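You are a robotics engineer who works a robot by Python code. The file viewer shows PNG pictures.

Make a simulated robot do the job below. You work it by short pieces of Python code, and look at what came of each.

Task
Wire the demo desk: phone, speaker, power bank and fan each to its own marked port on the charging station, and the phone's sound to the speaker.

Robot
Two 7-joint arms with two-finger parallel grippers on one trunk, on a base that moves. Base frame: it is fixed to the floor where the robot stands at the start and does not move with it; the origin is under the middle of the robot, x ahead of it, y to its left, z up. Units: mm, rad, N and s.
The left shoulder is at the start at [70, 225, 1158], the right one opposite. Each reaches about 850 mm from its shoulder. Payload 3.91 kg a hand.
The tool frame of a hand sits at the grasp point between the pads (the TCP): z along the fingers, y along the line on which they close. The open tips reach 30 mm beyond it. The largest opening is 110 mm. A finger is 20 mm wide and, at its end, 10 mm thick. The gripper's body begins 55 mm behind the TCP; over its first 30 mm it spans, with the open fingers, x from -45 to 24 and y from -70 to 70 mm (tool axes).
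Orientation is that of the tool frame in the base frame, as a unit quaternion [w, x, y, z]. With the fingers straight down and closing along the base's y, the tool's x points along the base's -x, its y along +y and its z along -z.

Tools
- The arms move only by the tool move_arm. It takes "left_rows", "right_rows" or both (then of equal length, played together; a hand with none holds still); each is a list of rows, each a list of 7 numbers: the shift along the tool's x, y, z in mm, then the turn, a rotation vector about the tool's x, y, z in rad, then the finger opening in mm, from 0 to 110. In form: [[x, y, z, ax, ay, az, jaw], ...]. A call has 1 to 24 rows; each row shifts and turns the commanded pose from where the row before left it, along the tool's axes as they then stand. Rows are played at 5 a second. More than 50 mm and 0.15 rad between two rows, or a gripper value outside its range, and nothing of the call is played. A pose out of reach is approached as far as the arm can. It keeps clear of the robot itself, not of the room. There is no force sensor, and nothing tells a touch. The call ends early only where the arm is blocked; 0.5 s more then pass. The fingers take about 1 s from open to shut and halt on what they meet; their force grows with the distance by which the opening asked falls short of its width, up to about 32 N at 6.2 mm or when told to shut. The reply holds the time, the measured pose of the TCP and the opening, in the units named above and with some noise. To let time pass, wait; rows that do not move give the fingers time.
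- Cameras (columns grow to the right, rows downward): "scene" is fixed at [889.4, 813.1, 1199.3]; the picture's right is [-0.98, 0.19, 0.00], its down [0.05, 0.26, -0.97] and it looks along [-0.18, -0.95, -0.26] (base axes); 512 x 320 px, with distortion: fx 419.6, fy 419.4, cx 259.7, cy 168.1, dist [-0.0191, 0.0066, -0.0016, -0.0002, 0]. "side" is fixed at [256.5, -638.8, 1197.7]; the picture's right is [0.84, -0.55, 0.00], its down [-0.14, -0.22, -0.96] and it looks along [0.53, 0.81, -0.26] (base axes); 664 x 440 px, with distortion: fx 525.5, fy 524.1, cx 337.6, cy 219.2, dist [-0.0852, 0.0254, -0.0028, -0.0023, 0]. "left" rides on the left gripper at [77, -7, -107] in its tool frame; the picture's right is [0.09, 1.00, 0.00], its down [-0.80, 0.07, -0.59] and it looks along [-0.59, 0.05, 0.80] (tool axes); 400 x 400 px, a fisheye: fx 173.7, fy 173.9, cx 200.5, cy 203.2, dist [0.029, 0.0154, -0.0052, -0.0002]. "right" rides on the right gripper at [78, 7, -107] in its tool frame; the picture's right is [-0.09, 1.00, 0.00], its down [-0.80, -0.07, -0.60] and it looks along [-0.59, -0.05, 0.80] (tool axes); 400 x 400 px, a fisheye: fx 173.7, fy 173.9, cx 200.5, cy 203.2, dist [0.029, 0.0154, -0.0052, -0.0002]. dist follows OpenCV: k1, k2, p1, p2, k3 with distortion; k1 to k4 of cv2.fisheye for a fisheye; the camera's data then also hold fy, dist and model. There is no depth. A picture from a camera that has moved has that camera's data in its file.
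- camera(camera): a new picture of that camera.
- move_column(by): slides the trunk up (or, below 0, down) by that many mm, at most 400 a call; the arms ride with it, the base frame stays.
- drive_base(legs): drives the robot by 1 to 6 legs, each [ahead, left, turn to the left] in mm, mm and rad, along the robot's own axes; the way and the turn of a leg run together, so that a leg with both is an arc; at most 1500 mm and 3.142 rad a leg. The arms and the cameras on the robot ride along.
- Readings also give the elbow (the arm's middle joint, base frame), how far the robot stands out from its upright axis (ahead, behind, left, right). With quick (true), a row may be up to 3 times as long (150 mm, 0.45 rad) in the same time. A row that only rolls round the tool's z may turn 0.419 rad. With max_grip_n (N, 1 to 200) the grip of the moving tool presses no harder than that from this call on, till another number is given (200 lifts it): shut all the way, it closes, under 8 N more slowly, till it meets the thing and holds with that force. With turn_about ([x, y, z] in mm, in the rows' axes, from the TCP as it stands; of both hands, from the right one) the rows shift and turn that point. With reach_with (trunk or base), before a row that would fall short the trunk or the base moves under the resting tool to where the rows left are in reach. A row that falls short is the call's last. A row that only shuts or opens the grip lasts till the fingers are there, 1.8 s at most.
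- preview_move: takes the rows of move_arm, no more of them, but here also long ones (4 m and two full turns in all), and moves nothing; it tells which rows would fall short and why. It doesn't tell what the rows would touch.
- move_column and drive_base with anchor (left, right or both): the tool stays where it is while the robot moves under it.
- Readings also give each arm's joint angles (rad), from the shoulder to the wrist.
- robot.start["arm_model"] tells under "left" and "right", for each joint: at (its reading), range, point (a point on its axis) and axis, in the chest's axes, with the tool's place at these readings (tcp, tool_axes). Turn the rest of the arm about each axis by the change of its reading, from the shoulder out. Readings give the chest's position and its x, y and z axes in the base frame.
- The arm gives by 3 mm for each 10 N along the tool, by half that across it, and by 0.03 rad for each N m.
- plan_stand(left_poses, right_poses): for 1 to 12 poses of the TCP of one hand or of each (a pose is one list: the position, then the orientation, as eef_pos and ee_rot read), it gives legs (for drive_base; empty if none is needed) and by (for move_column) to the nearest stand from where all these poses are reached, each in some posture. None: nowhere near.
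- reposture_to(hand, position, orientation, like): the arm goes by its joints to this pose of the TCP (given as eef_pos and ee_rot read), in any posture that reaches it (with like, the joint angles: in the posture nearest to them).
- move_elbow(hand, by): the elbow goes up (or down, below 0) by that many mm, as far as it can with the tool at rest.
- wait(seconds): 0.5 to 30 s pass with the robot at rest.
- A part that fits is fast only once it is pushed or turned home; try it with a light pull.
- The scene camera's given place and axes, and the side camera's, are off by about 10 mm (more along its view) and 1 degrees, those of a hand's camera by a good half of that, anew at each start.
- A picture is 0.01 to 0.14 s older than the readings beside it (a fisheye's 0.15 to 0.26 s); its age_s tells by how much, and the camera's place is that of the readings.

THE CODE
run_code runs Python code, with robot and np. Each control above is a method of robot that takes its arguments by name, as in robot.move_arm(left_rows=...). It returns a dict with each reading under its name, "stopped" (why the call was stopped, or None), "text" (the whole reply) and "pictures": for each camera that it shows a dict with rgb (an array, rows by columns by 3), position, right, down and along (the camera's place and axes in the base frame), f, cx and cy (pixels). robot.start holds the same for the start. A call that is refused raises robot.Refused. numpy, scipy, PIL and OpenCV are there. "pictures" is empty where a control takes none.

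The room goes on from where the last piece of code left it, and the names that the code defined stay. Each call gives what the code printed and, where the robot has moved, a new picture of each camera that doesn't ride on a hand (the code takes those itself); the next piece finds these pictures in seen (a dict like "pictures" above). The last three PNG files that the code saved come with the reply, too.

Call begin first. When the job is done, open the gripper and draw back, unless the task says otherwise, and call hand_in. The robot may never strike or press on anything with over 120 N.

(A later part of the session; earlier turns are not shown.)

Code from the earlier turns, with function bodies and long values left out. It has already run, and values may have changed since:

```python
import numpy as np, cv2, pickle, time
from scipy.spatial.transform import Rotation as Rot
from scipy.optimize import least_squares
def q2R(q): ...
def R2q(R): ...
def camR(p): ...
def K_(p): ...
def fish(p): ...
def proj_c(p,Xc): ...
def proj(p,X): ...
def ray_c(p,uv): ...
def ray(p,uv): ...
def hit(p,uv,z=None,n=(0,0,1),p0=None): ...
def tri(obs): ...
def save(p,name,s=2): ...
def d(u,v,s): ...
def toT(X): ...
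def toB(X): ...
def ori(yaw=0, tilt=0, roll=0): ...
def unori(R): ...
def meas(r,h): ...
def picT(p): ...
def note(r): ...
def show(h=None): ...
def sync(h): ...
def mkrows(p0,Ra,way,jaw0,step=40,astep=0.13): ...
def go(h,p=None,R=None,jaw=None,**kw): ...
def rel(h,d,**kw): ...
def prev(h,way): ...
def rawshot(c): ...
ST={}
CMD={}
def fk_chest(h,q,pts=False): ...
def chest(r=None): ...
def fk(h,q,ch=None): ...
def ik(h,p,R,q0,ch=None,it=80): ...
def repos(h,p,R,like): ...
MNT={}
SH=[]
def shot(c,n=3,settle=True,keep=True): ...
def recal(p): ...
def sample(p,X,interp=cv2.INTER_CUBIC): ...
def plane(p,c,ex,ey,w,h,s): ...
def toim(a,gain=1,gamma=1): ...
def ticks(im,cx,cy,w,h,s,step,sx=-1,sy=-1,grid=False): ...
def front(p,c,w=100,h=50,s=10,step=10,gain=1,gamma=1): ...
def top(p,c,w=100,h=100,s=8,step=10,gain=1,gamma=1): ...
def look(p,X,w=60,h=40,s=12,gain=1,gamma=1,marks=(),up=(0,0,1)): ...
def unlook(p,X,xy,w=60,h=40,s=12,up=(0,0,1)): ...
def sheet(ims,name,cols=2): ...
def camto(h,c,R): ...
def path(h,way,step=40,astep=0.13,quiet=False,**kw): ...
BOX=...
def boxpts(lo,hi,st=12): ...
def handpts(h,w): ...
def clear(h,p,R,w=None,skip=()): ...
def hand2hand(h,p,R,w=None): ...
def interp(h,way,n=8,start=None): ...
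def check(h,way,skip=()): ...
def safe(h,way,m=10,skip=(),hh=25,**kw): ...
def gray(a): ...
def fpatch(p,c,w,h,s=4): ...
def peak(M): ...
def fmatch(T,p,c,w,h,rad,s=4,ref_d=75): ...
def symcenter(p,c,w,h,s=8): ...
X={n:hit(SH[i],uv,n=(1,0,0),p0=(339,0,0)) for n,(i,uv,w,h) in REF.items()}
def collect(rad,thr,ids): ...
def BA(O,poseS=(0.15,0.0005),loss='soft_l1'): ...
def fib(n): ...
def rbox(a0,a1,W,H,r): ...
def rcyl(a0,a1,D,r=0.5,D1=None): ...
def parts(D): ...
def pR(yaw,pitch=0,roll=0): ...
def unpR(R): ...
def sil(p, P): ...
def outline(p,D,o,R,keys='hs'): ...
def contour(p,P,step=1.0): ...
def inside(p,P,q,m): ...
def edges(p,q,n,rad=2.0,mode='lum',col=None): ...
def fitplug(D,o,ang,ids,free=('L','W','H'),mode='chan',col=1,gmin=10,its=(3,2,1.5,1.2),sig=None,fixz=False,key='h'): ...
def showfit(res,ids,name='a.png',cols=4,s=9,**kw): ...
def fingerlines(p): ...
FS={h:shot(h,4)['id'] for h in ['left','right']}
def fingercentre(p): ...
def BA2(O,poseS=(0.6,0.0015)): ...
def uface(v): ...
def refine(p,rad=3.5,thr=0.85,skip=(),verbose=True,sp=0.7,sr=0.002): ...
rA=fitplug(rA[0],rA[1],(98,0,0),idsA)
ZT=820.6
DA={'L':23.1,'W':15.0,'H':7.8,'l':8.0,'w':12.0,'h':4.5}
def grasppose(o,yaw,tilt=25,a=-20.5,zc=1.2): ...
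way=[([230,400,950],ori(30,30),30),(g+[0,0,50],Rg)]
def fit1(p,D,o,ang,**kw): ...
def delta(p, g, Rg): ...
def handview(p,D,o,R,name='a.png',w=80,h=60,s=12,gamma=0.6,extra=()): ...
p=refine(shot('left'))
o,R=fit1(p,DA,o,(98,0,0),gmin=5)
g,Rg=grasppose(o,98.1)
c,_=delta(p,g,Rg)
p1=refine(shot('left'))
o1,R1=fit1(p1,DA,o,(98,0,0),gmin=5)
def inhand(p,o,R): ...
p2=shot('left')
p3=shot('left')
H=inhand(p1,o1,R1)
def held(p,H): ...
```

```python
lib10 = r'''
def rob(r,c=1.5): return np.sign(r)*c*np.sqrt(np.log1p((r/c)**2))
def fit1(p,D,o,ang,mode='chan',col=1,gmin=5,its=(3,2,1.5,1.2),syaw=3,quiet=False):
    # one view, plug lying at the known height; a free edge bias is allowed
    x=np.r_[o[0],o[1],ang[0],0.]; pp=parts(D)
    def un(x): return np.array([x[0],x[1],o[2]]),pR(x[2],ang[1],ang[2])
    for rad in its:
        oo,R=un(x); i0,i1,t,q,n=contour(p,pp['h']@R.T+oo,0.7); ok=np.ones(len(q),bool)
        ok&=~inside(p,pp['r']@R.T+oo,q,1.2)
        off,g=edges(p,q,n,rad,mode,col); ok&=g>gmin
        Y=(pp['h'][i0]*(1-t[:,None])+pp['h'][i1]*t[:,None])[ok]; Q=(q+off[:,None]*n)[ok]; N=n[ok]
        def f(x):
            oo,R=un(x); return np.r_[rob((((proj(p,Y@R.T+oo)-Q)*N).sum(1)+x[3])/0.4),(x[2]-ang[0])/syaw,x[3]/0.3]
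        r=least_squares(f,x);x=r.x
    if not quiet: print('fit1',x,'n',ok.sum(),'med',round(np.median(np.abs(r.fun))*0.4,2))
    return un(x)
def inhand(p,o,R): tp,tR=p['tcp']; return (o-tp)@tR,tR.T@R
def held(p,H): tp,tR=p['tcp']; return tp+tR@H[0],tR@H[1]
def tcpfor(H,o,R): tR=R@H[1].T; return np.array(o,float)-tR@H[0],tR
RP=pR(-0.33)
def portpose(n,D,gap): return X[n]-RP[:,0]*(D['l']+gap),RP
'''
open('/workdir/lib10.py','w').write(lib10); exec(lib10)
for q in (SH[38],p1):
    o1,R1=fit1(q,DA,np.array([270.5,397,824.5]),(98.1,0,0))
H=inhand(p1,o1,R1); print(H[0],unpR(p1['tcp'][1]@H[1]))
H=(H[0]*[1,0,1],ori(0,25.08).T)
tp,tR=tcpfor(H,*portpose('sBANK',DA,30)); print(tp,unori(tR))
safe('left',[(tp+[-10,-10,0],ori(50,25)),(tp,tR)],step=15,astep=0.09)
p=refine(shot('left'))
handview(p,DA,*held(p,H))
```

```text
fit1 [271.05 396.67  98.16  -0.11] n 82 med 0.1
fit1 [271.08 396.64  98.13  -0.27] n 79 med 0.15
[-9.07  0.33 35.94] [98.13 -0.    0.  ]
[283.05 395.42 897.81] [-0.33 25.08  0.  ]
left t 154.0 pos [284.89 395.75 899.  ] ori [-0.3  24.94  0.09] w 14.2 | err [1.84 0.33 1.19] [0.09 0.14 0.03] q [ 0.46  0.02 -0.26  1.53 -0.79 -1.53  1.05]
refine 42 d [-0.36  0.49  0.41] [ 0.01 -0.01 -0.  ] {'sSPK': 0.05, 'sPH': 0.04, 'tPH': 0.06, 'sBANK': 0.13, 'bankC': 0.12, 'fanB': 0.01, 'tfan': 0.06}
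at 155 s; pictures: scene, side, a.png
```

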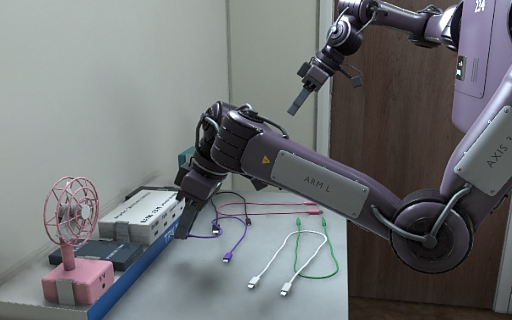

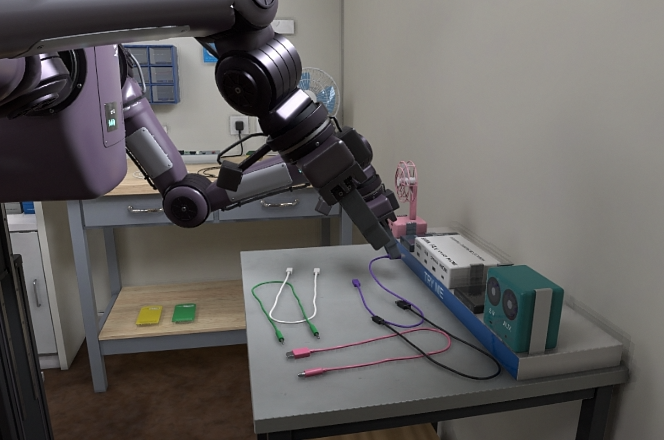

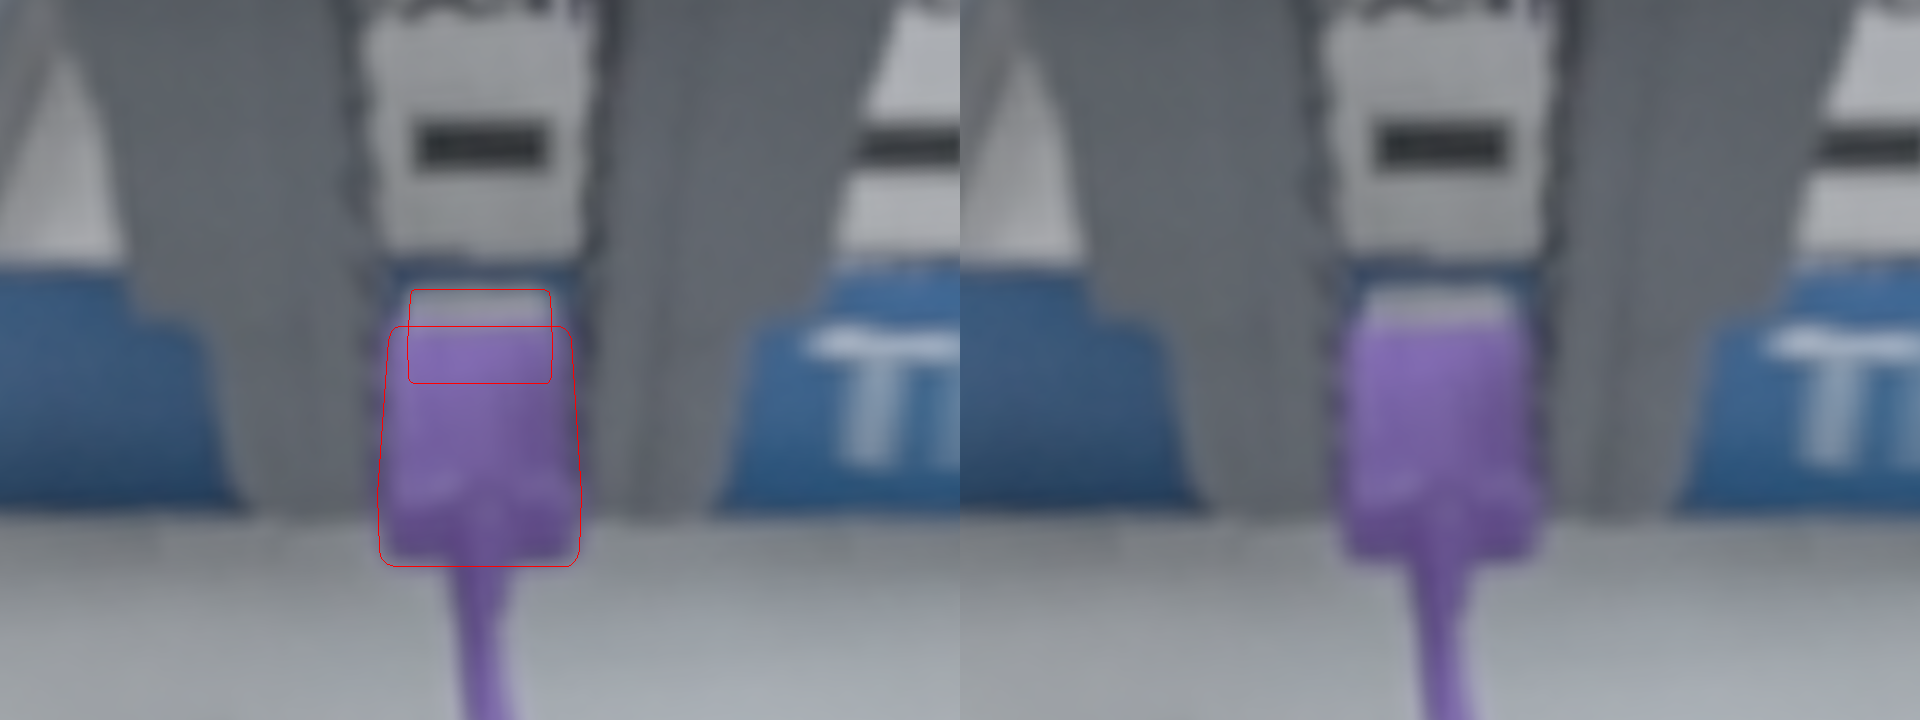

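```python
lib11 = r'''
from scipy.spatial import cKDTree
def findview(h,target,holder,az0,N=30000,seed=0,zmin=850,elmax=30,azs=(50,88),jaw=10,hh=30,top=4):
    # az0=+1: look toward +v (from the right), -1: from the left
    rng=np.random.default_rng(seed); o='left' if h=='right' else 'right'; m=MNT[h]
    B=np.vstack(list(handpts(o,25).values())); tree=cKDTree(np.vstack([B@R.T+p for p,R in holder]))
    P=np.vstack(list(handpts(h,jaw).values())); Ps=P[::5]; cand=[]; p0=SH[FS[h]]; target=np.array(target,float)
    def okpts(Xw):
        if Xw[:,2].min()<zmin: return False
        for b,(lo,hi) in BOX.items():
            if b!='table' and (np.maximum(np.array(lo)-Xw,Xw-np.array(hi)).max(1)<15).any(): return False
        return tree.query(Xw,distance_upper_bound=hh)[0].min()>=hh
    for k in range(N):
        D=rng.uniform(90,240);az=az0*rng.uniform(*azs);el=rng.uniform(0,elmax)
        dv=pR(az,-el)[:,0];c=target-D*dv
        R=ori(az0*rng.uniform(-10,100),rng.uniform(20,90),rng.uniform(-45,45))
        q=proj_c(p0,dv@(R@m[1]))[0]
        if np.hypot(q[0]-200,q[1]-200)>165 or q[1]>205 or (abs(q[0]-200)<50 and q[1]>150): continue
        tp=c-R@m[0]
        if cand and len(cand)>60 and D>cand[60][0]: continue
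        if not okpts(Ps@R.T+tp) or not okpts(P@R.T+tp): continue
        cand.append((D,az,el,tp,R,q)); cand.sort(key=lambda x:x[0])
    out=[]
    for D,az,el,tp,R,q in cand[:60]:
        qq,e,mg,elb=ik(h,tp,R,ST['r'][h+'_joint angles'],it=40)
        if e<1 and mg>0.15:
            print('D',round(D),'az',round(az),'el',round(el),'tcp',tp,'ori',unori(R),'px',q,'margin',round(mg,2),'elbow',elb); out.append((tp,R))
            if len(out)>=top: break
    return out
'''
open('/workdir/lib11.py','w').write(lib11); exec(lib11)
t0=time.time()
hold=[tcpfor(H,*portpose('sBANK',DA,gp)) for gp in (30,10,-8)]
V=findview('right',X['sBANK']-[8,0,0],hold,+1,top=8); print(time.time()-t0)
print(toT(ST['r']['left_elbow']))
```

```text
D 191 az 69 el 11 tcp [379.08 290.67 953.9 ] ori [46.27 77.75 33.24] px [239.78  57.27] margin 0.95 elbow [  -9.32  -58.26 1105.56]
D 200 az 54 el 12 tcp [353.81 267.06 940.11] ori [25.07 70.93 43.17] px [239.64  57.44] margin 1.04 elbow [ -36.48  -87.54 1093.5 ]
D 208 az 70 el 27 tcp [380.45 305.46 993.61] ori [51.56 71.63 42.8 ] px [178.95  48.59] margin 0.91 elbow [   7.33  -47.74 1129.71]
D 210 az 82 el 22 tcp [401.46 305.84 964.34] ori [53.16 61.48 32.18] px [235.27  69.44] margin 0.74 elbow [  33.52    0.25 1152.03]
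D 212 az 76 el 11 tcp [376.22 276.34 974.18] ori [43.55 81.33  2.04] px [306.41  77.07] margin 0.96 elbow [ -14.79  -77.73 1119.61]
D 213 az 66 el 26 tcp [377.57 288.43 988.81] ori [40.46 68.5  43.66] px [192.26  44.16] margin 0.99 elbow [  -7.14  -69.76 1124.93]
D 215 az 62 el 7 tcp [342.84 264.72 962.79] ori [40.74 85.26 19.68] px [259.99  59.85] margin 0.97 elbow [ -37.51  -95.55 1102.47]
D 215 az 62 el 29 tcp [380.12 269.69 974.74] ori [18.15 55.23 42.53] px [221.83  39.42] margin 0.92 elbow [ -12.17  -76.64 1123.71]
8.843434810638428
[-95.43 536.74 968.  ]
at 155 s; pictures: none, as the robot has not moved
```

```python
Rv=ori(46,78,30); tv=np.array([375,288,955.])
safe('right',[([280,190,1020],Rv,10),(tv,Rv)],m=15,hh=28)
tp,tR=tcpfor(H,*portpose('sBANK',DA,10)); c,Rc_=delta(p,tp,tR); go('left',c,Rc_,step=8)
def portrect(n,w,h): return X[n]+np.array([[0,w/2,h/2],[0,-w/2,h/2],[0,-w/2,-h/2],[0,w/2,-h/2],[0,w/2,h/2]])
def both(h,H,D,n,name='a.png',skip=(),nn=4):
    o_='left' if h=='right' else 'right'
    p=refine(shot(h,nn),skip=skip); v=refine(shot(o_,nn,settle=False),skip=skip); o,R=held(p,H)
    tip=o+R[:,0]*D['l']; print('tip-port',(tip-X[n])@RP,'ang',unpR(R))
    ims=[]
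    for q in(p,v):
        c=o if q is p else o-R[:,0]*2
        ims+= [look(q,c,w=60,h=40,s=15,gamma=0.7,marks=outline(q,D,o,R)+[portrect(n,D['w']+1.2,D['h']+1.2)]),look(q,c,w=60,h=40,s=15,gamma=0.7)]
    sheet(ims,name); return p,v
p,v=both('left',H,DA,'sBANK')
```

```text
right t 158.2 pos [375.66 286.93 953.3 ] ori [46.   77.97 30.15] w 10.1 | err [ 0.66 -1.07 -1.7 ] [0.09 0.13 0.02] q [ 1.3   0.55 -1.92  1.24  0.35  0.18  2.  ]
left t 159.3 pos [303.6  396.95 896.8 ] ori [-0.62 24.91 -0.32] w 14.2 | err [ 0.32  1.22 -0.96] [-0.12  0.21 -0.15] q [ 0.52  0.04 -0.27  1.44 -0.81 -1.48  1.07]
refine 43 d [-0.07  1.27 -0.6 ] [ 0.08  0.01 -0.02] {'sSPK': 0.08, 'sPH': 0.04, 'tPH': 0.05, 'sBANK': 0.28, 'sFAN': 0.09, 'bankC': 0.23, 'fanB': 0.06, 'tfan': 0.04}
refine 44 d [-0.53 -0.71  1.36] [-0.01 -0.    0.05] {'sSPK': 0.01, 'sPH': 0.12, 'tSPK': 0.08, 'tPH': 0.05, 'sFAN': 0.04, 'tFAN': 0.09}
tip-port [-10.47   0.97  -0.26] ang [-0.63 -0.02 -0.21]
at 160 s; pictures: scene, side, a.png
```

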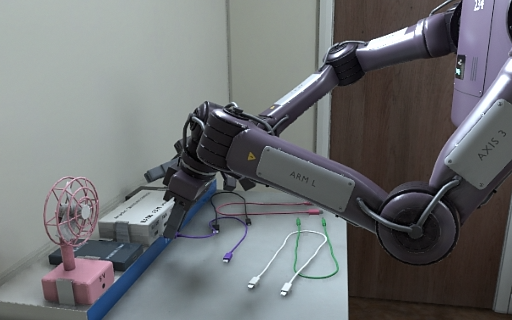

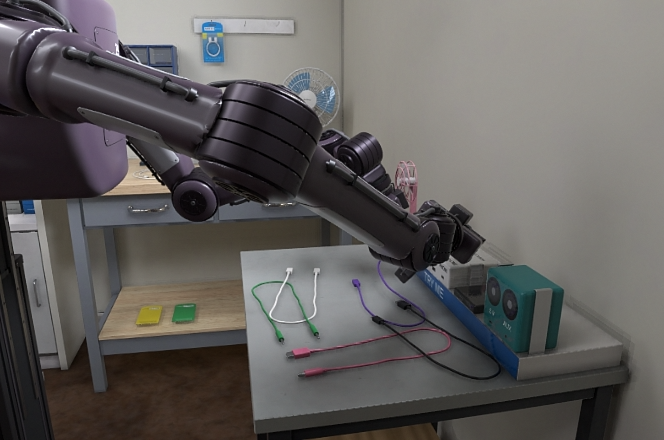

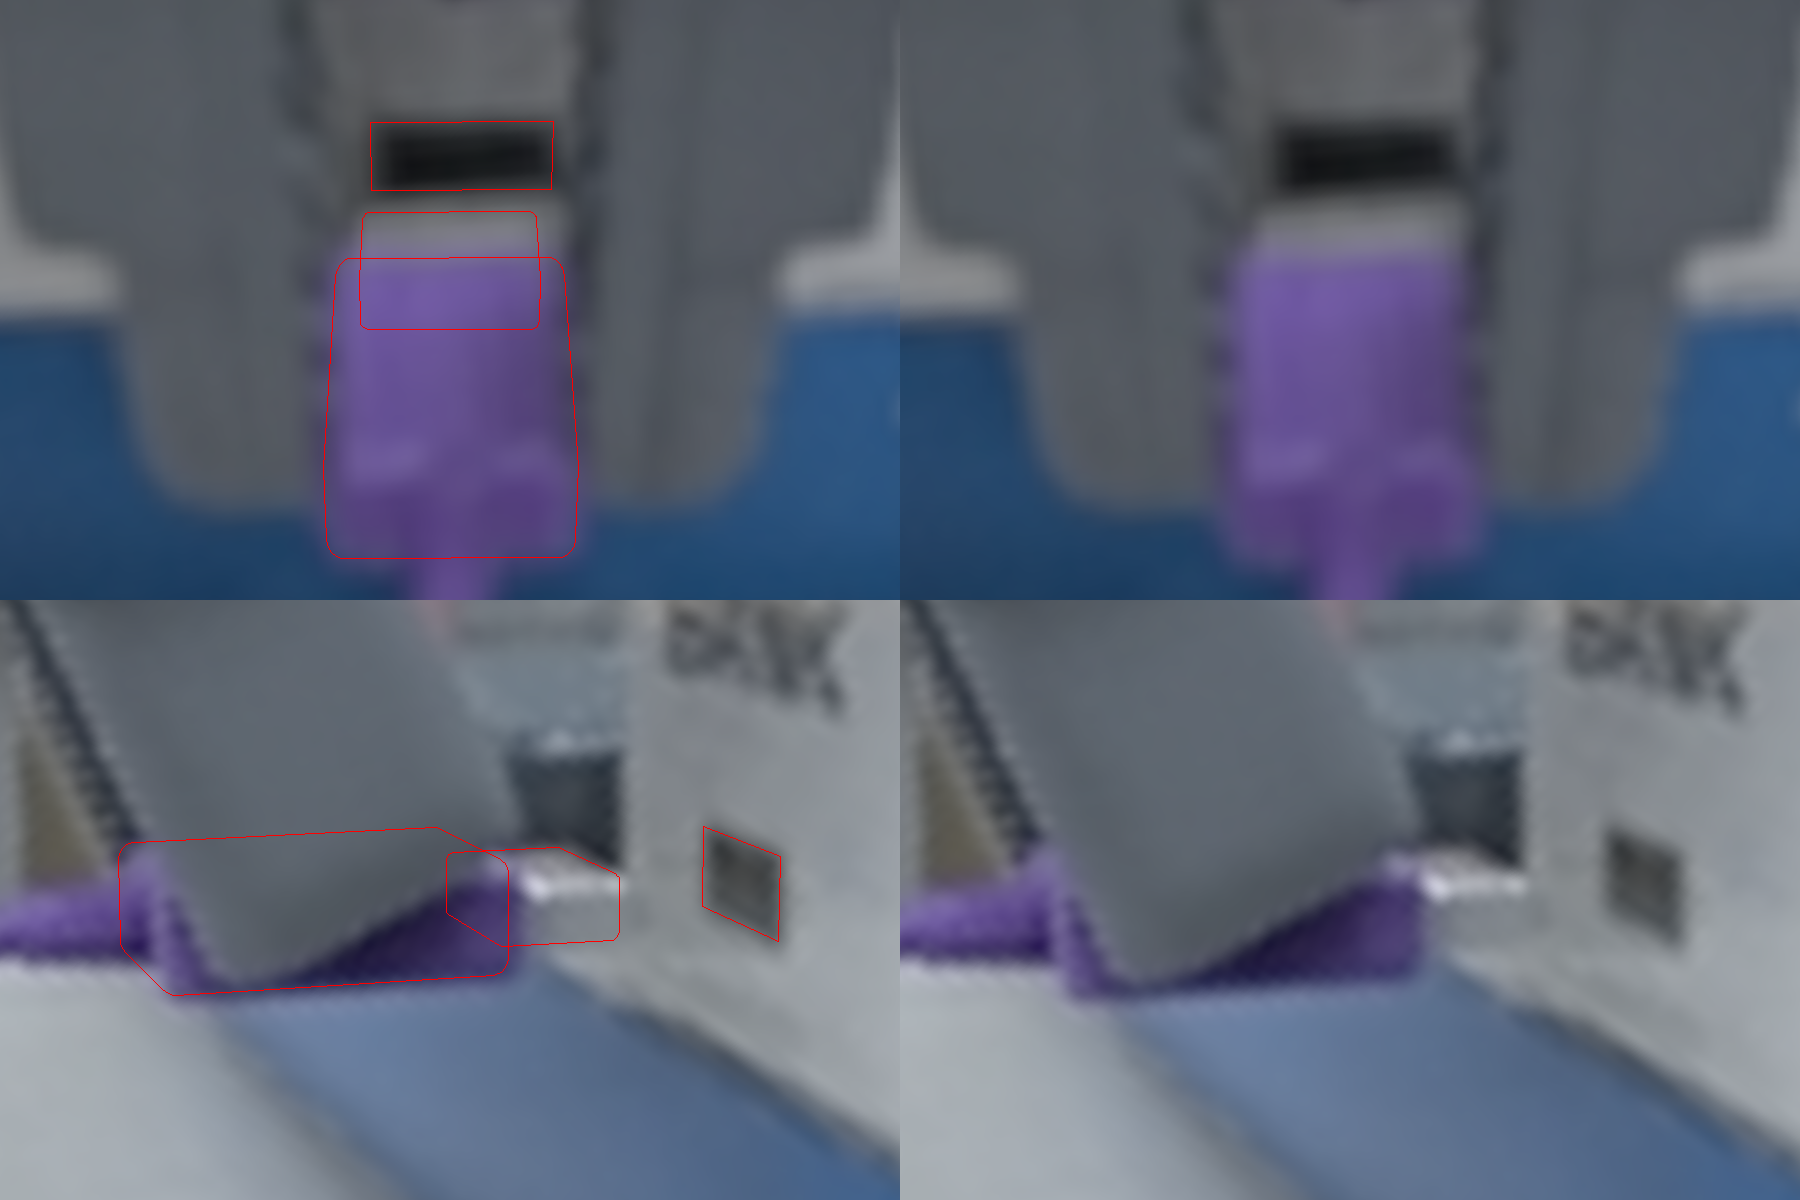

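```python
def adjH(H,d=(0,0,0),ang=(0,0,0),about=(0,0,0)):
    Rr_=pR(*ang); ab=np.array(about,float)
    return H[0]+H[1]@(np.array(d,float)+ab-Rr_@ab),H[1]@Rr_
def servo(h,H,D,n,gap,off=(0,0),tol=0.15,its=4,skip=(),rot=True):
    for k in range(its+1):
        p=refine(shot(h,3),skip=skip,verbose=False); o,R=held(p,H); e=(o+R[:,0]*D['l']-X[n])@RP
        print(' tip-port',e,'ang',unpR(R),'lm',len(p['lm']),'cmd',CMD[h][0])
        d_=np.array([-gap,off[0],off[1]])-e
        if k==its or (abs(d_[0])<0.6 and np.abs(d_[1:]).max()<tol): break
        dR=RP@R.T if rot and np.degrees(np.linalg.norm(Rot.from_matrix(RP@R.T).as_rotvec()))>0.45 else np.eye(3)
        tip=o+R[:,0]*D['l']; arm=tip-p['tcp'][0]
        go(h,CMD[h][0]+RP@d_+arm-dR@arm,dR@CMD[h][1],step=4,quiet=True)
    return p
H=adjH(H,(0.7,0,0))
p=servo('left',H,DA,'sBANK',2.5,skip=('sBANK',))
p,v=both('left',H,DA,'sBANK',skip=('sBANK',))
```

```text
tip-port [-9.94  1.06 -0.32] ang [-0.67 -0.03 -0.23] lm 7 cmd [303.28 395.73 897.76]
 tip-port [-2.98 -0.25 -0.07] ang [-0.72 -0.08 -0.27] lm 8 cmd [310.72 394.62 898.09]
 tip-port [-1.8  -0.2   0.05] ang [-0.13  0.2   0.25] lm 8 cmd [311.16 394.52 898.11]
 tip-port [-2.84 -0.16  0.12] ang [-0.16  0.24  0.24] lm 8 cmd [310.46 394.72 898.06]
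 tip-port [-2.81 -0.2   0.15] ang [-0.16  0.24  0.24] lm 8 cmd [310.8  394.88 897.95]
refine 50 d [-0.51  0.16 -0.1 ] [-0.   -0.   -0.06] {'sSPK': 0.05, 'sPH': 0.05, 'tSPK': 0.07, 'tPH': 0.07, 'sFAN': 0.1, 'bankC': 0.15, 'fanB': 0.06, 'tfan': 0.03}
refine 51 d [-0.58 -0.62  1.29] [-0.03 -0.    0.04] {'sSPK': 0.02, 'sPH': 0.12, 'tSPK': 0.09, 'tPH': 0.04, 'sFAN': 0.07, 'tFAN': 0.08}
tip-port [-2.83 -0.15  0.14] ang [-0.16  0.24  0.24]
at 166 s; pictures: scene, side, a.png
```

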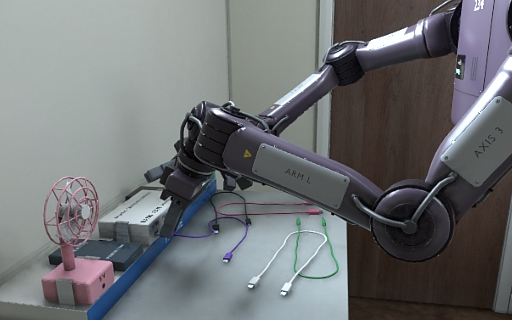

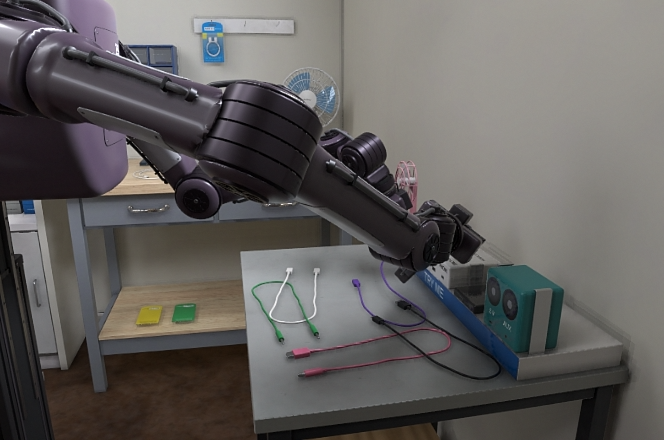

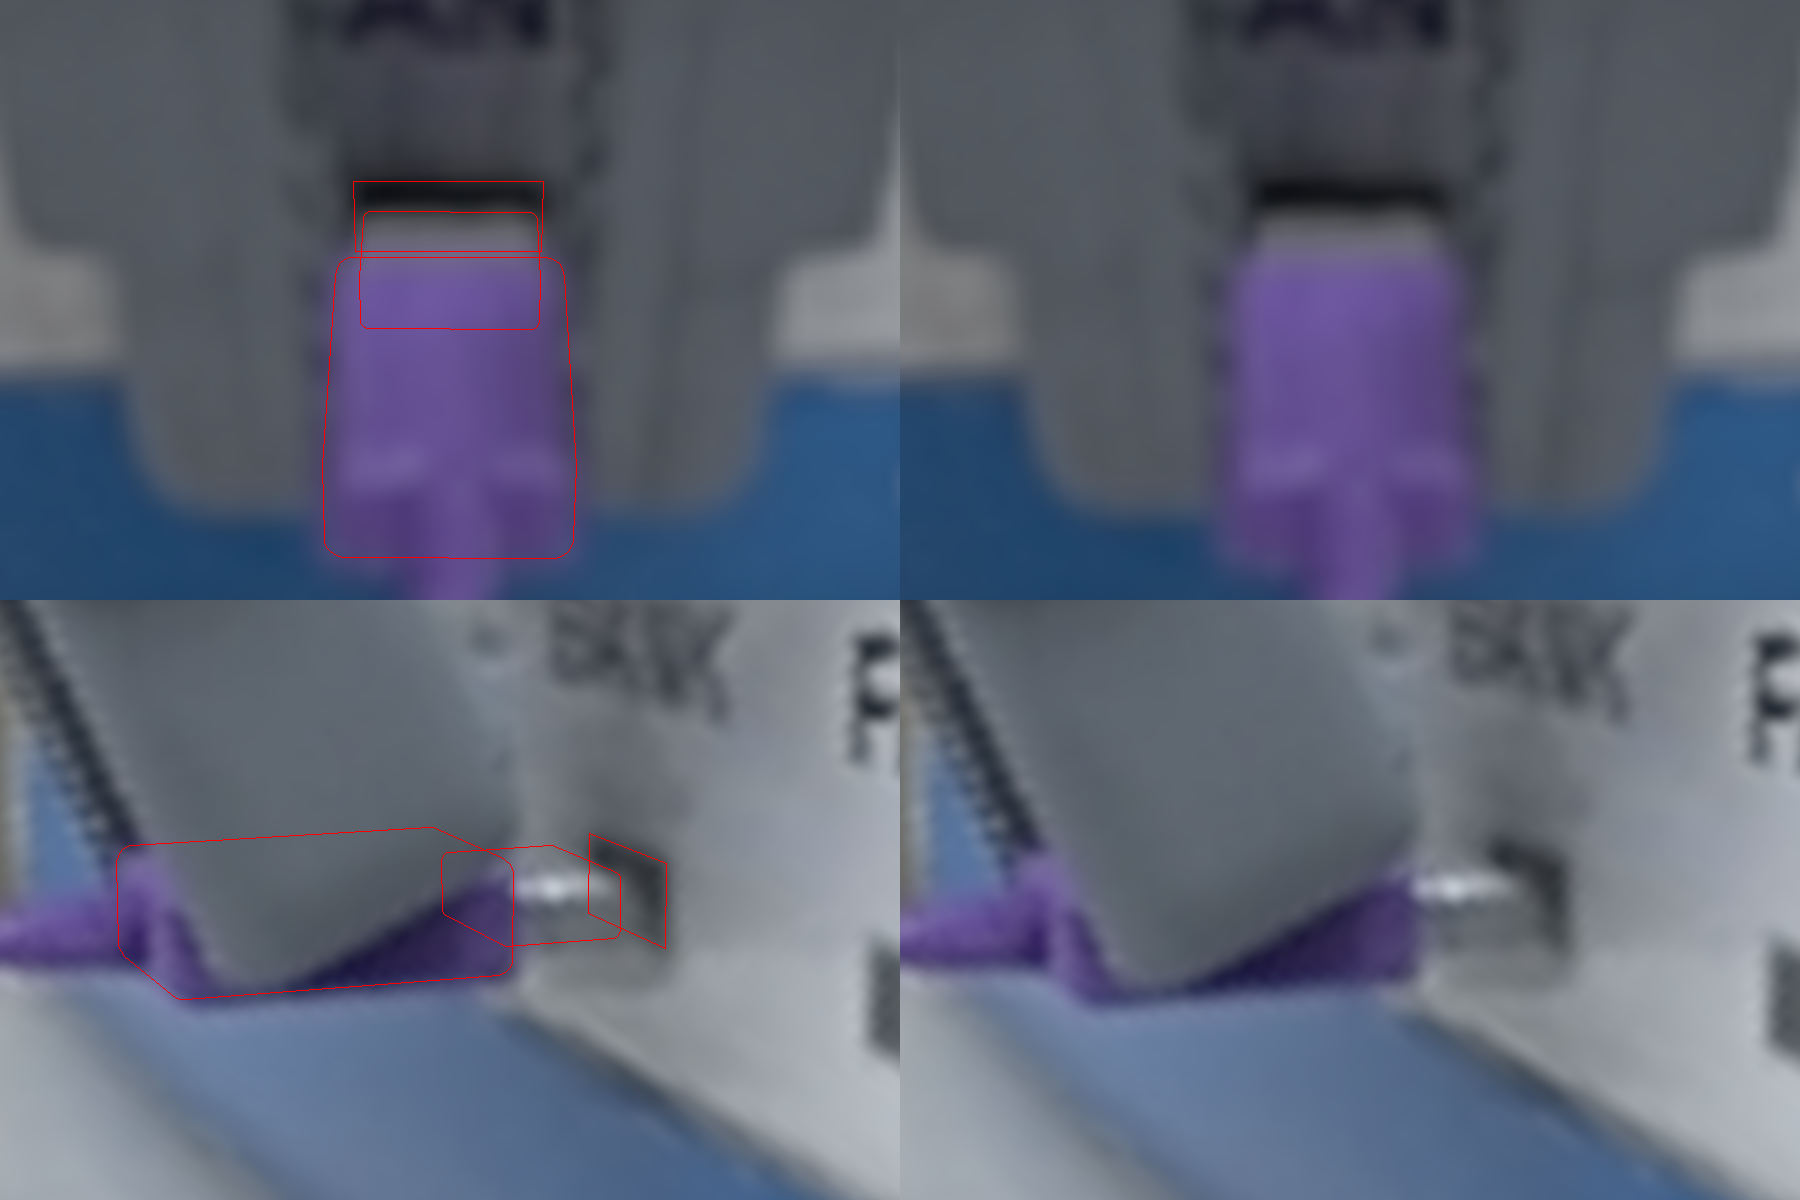

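```python
def push(h,H,D,n,d,skip=None,side=(0,0),step=1.5):
    go(h,CMD[h][0]+RP@[d,side[0],side[1]],step=step,quiet=True)
    p=refine(shot(h,3),skip=skip or (n,),verbose=False); o,R=held(p,H); e=(o+R[:,0]*D['l']-X[n])@RP
    print(' push',d,'tip-port',e,'ang',unpR(R),'lm',len(p['lm']),'cmd',CMD[h][0],'read-cmd',meas(ST['r'],h)[0]-CMD[h][0],'w',p['w']); return e
for k in range(2): push('left',H,DA,'sBANK',2.8)
p,v=both('left',H,DA,'sBANK',skip=('sBANK',))
```

```text
push 2.8 tip-port [-0.71 -0.55  0.53] ang [-0.23  0.18  0.19] lm 8 cmd [313.6  394.86 897.95] read-cmd [-1.6   1.05  0.15] w 14.2
 push 2.8 tip-port [ 0.9  -0.1   0.56] ang [-0.2  -0.12  0.33] lm 8 cmd [316.4  394.85 897.95] read-cmd [-3.1   1.59  1.55] w 14.2
refine 54 d [-0.33  0.52 -0.73] [ 0.06 -0.01 -0.08] {'sSPK': 0.05, 'sPH': 0.06, 'tSPK': 0.06, 'tPH': 0.12, 'sFAN': 0.05, 'bankC': 0.09, 'fanB': 0.03, 'tfan': 0.03}
refine 55 d [-0.52 -0.66  1.26] [-0.03 -0.    0.04] {'sSPK': 0.03, 'sPH': 0.13, 'tSPK': 0.1, 'tPH': 0.04, 'sFAN': 0.08, 'tFAN': 0.08}
tip-port [ 0.9  -0.1   0.57] ang [-0.19 -0.13  0.34]
at 169 s; pictures: scene, side, a.png
```

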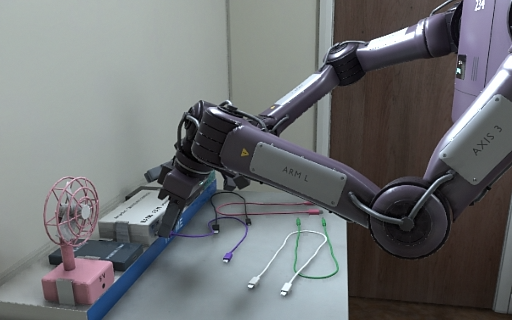

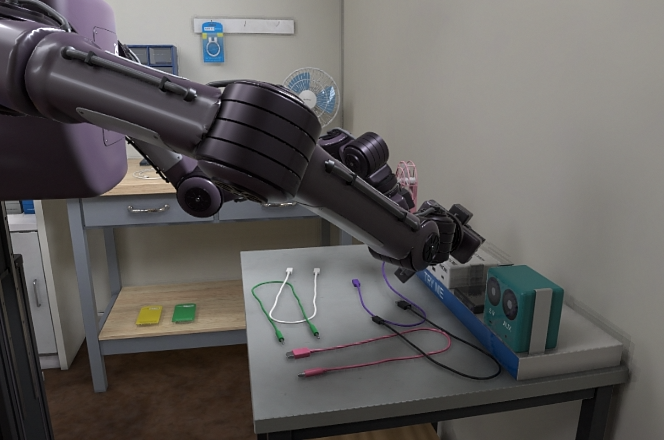

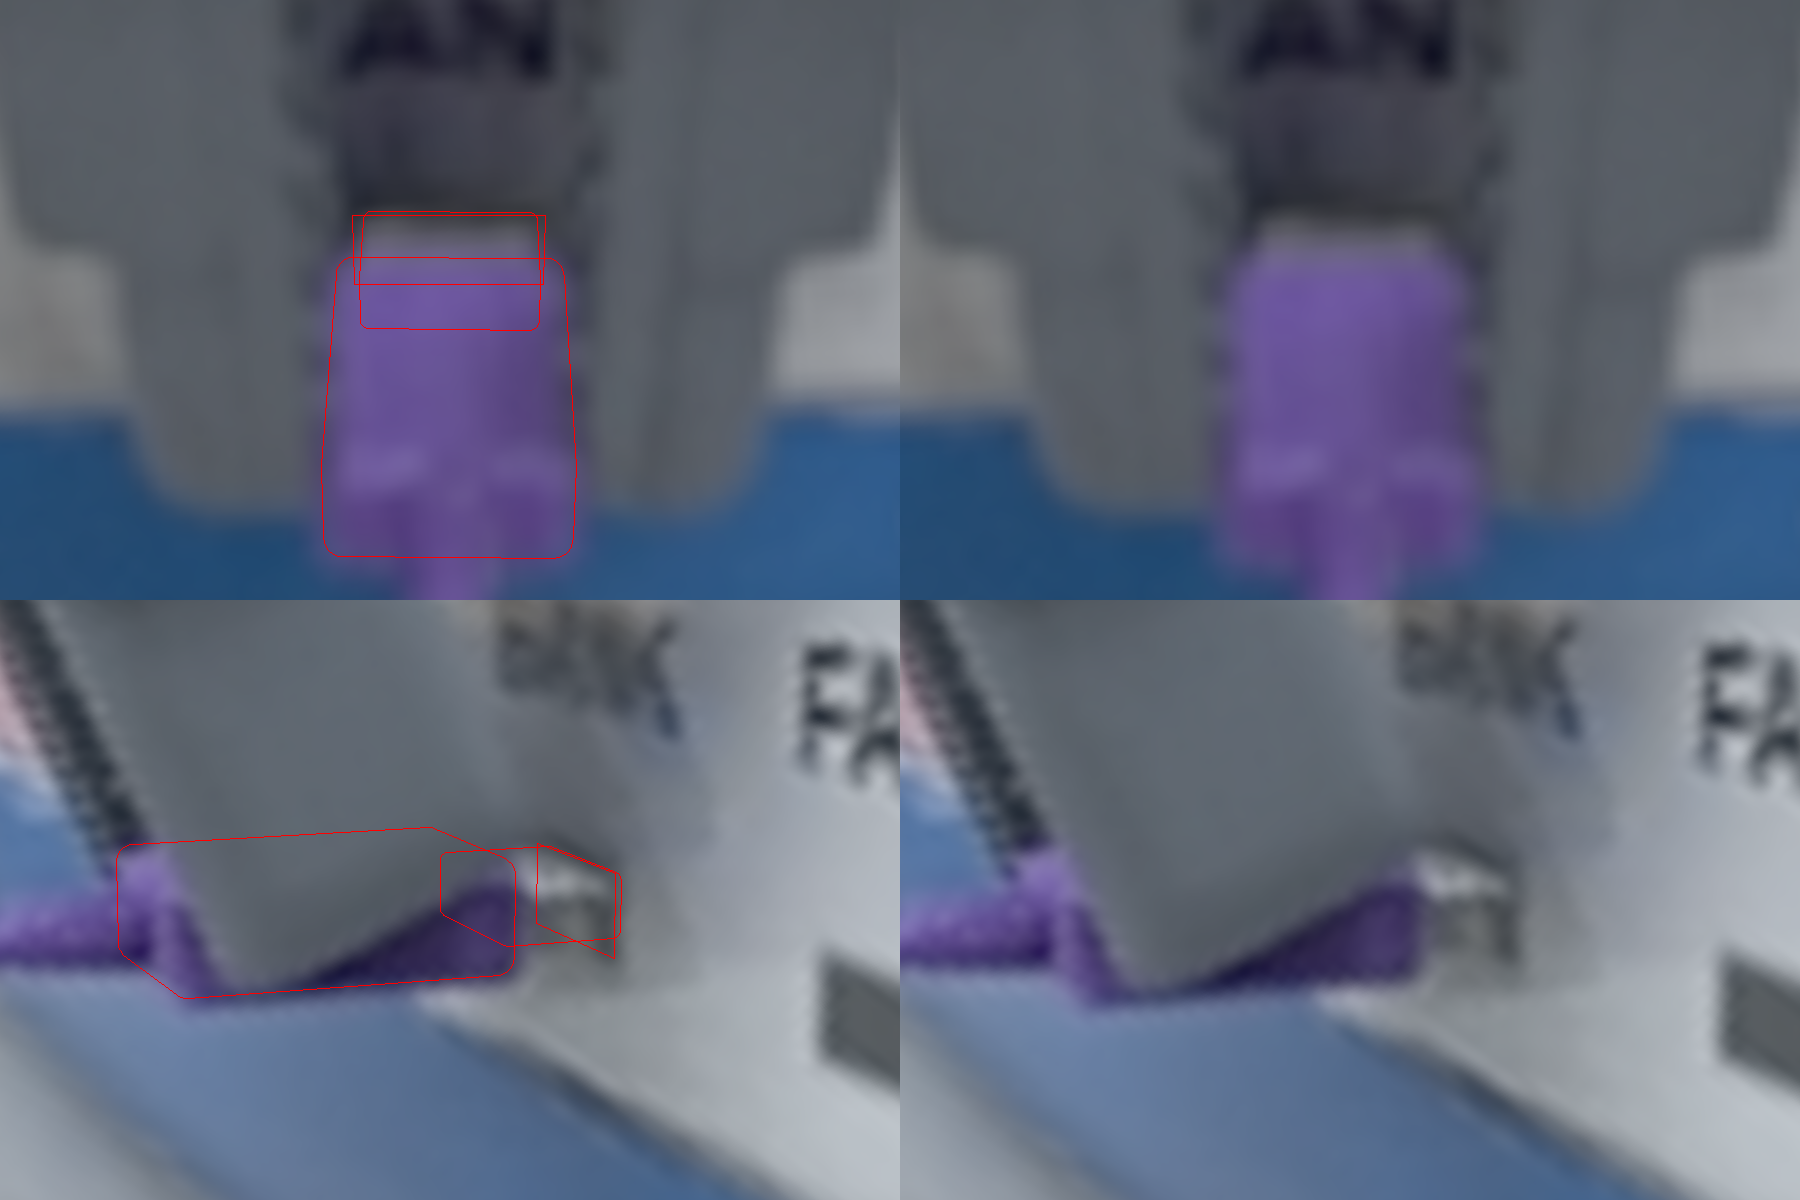

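```python
e=push('left',H,DA,'sBANK',1.5,side=(0,-0.6))
e=push('left',H,DA,'sBANK',2.0)
p,v=both('left',H,DA,'sBANK',skip=('sBANK',))
```

```text
push 1.5 tip-port [ 2.05 -0.09  0.52] ang [-0.2  -0.11  0.37] lm 9 cmd [317.9  394.84 897.35] read-cmd [-2.83  0.7   1.15] w 14.2
 push 2.0 tip-port [ 2.9  -0.03  0.55] ang [-0.31 -0.26  0.37] lm 9 cmd [319.9  394.83 897.35] read-cmd [-4.64  0.25  1.85] w 14.2
refine 58 d [-1.65  0.46 -0.53] [-0.02  0.   -0.05] {'sSPK': 0.05, 'sPH': 0.08, 'tSPK': 0.11, 'tPH': 0.1, 'sFAN': 0.08, 'tFAN': 0.1, 'bankC': 0.28, 'fanB': 0.06, 'tfan': 0.04}
refine 59 d [-0.35 -0.51  0.33] [-0.08 -0.02  0.02] {'sSPK': 0.04, 'sPH': 0.11, 'tSPK': 0.09, 'tPH': 0.05, 'sFAN': 0.08, 'tFAN': 0.04}
tip-port [ 2.9  -0.02  0.54] ang [-0.31 -0.27  0.37]
at 171 s; pictures: scene, side, a.png
```

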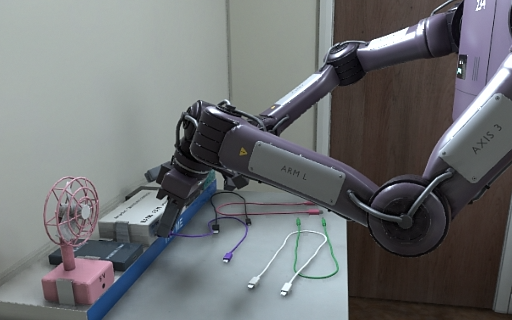

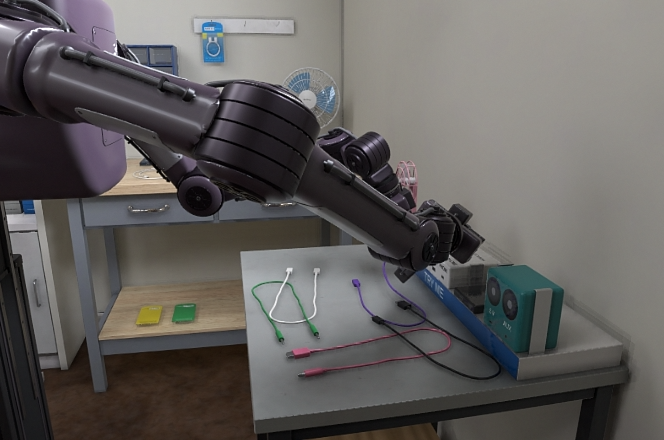

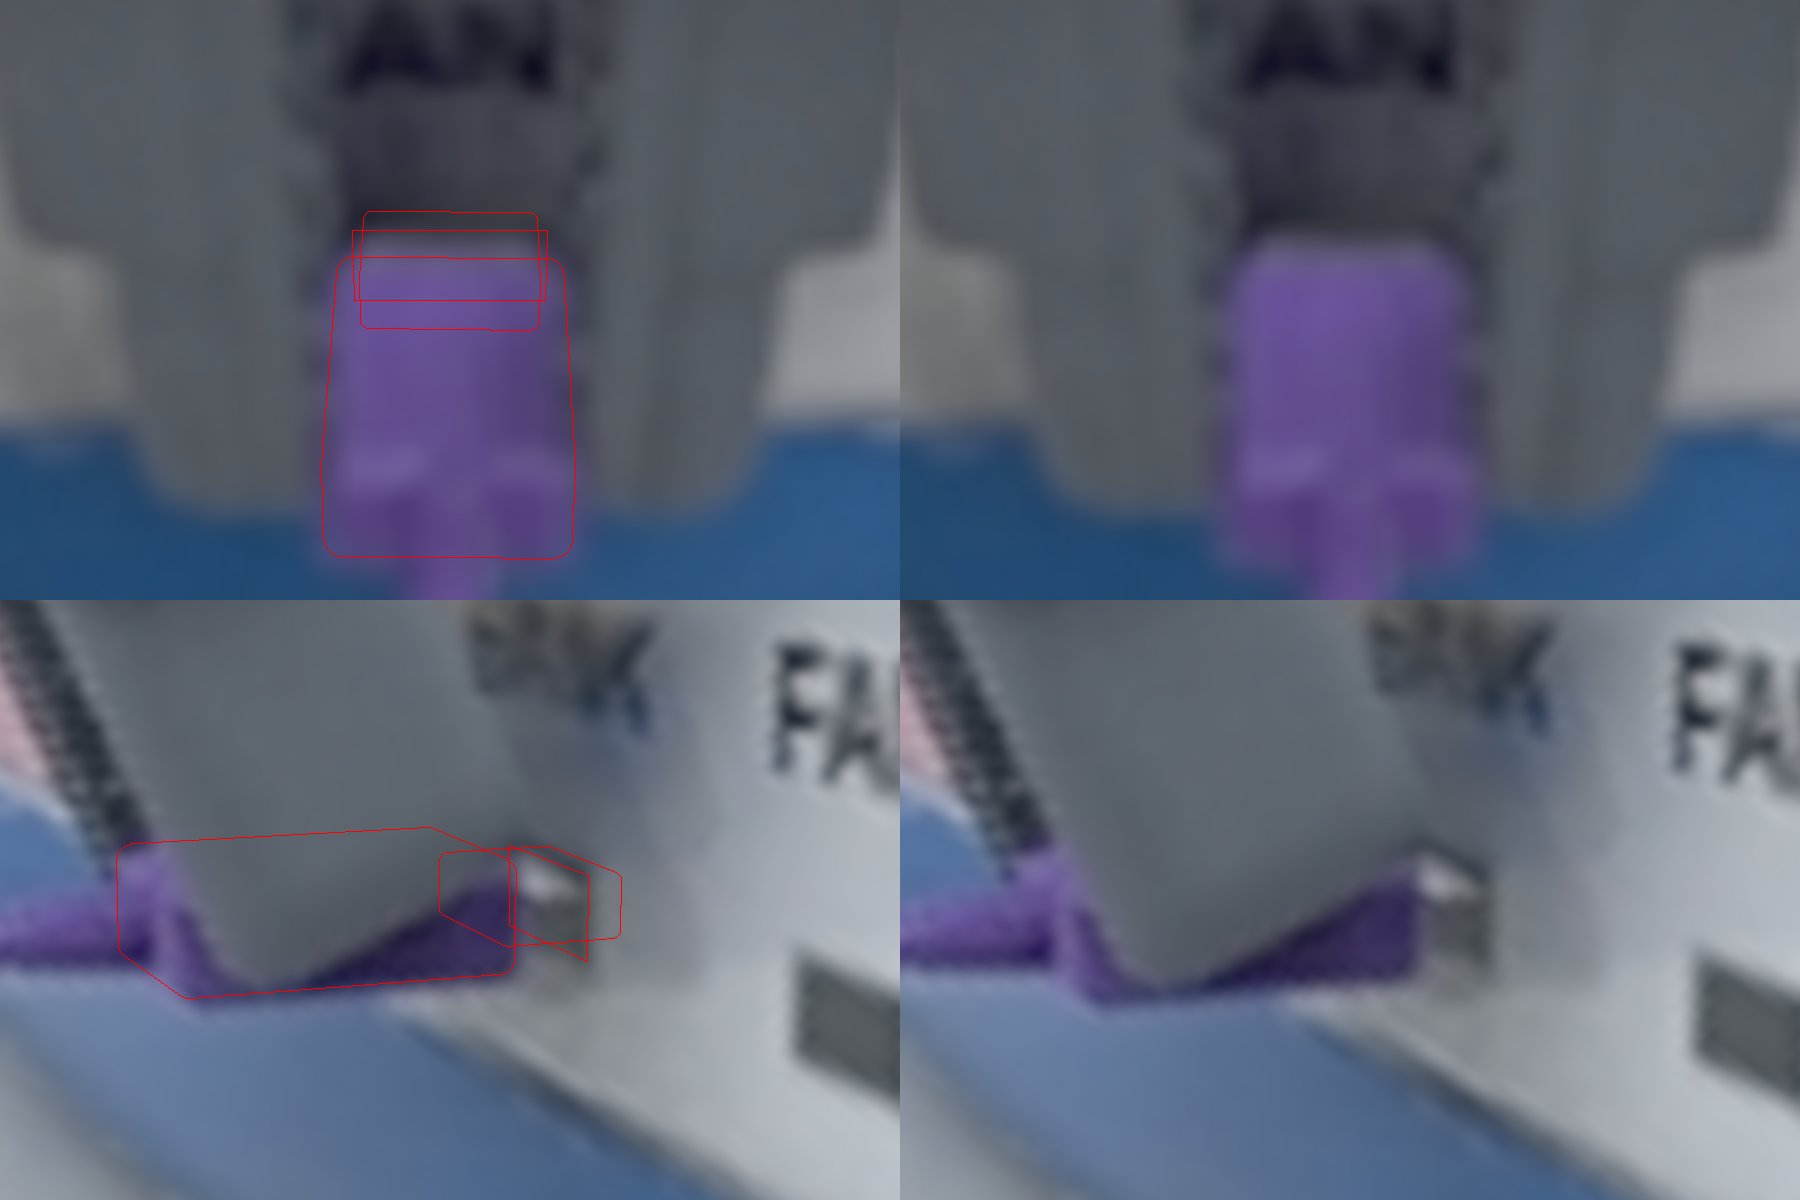

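```python
e=push('left',H,DA,'sBANK',2.0,side=(0,-0.6))
e=push('left',H,DA,'sBANK',2.0,side=(0,-0.2))
e=push('left',H,DA,'sBANK',2.0,side=(0,-0.2))
p,v=both('left',H,DA,'sBANK',skip=('sBANK',))
```

```text
push 2.0 tip-port [ 3.8  -0.08  0.45] ang [-0.3  -0.26  0.38] lm 9 cmd [321.9  394.82 896.75] read-cmd [-5.22  0.73  1.85] w 14.2
 push 2.0 tip-port [7.39 0.   0.53] ang [-0.23 -0.12  0.34] lm 9 cmd [323.9  394.81 896.55] read-cmd [-4.24  0.32  1.25] w 14.2
left t 174.1 pos [319.97 395.15 897.8 ] ori [-0.24 24.65  0.38] w 14.2 | err [-5.93  0.35  1.45] [ 0.31  0.55 -0.15] q [ 0.59  0.04 -0.31  1.34 -0.77 -1.45  1.06]
 push 2.0 tip-port [ 7.71 -0.05  0.46] ang [-0.3  -0.24  0.39] lm 9 cmd [325.9  394.79 896.35] read-cmd [-5.93  0.35  1.55] w 14.2
refine 63 d [-0.8   0.84 -0.82] [ 0.    0.   -0.04] {'sSPK': 0.06, 'sPH': 0.06, 'tSPK': 0.04, 'tPH': 0.07, 'sFAN': 0.07, 'tFAN': 0.06, 'bankC': 0.19, 'fanB': 0.05, 'tfan': 0.04}
refine 64 d [-0.96 -0.57  0.03] [-0.07 -0.01  0.05] {'sSPK': 0.03, 'sPH': 0.14, 'tSPK': 0.1, 'tPH': 0.06, 'sFAN': 0.08, 'tFAN': 0.07}
tip-port [ 7.71 -0.04  0.45] ang [-0.3  -0.27  0.39]
at 175 s; pictures: scene, side, a.png
```

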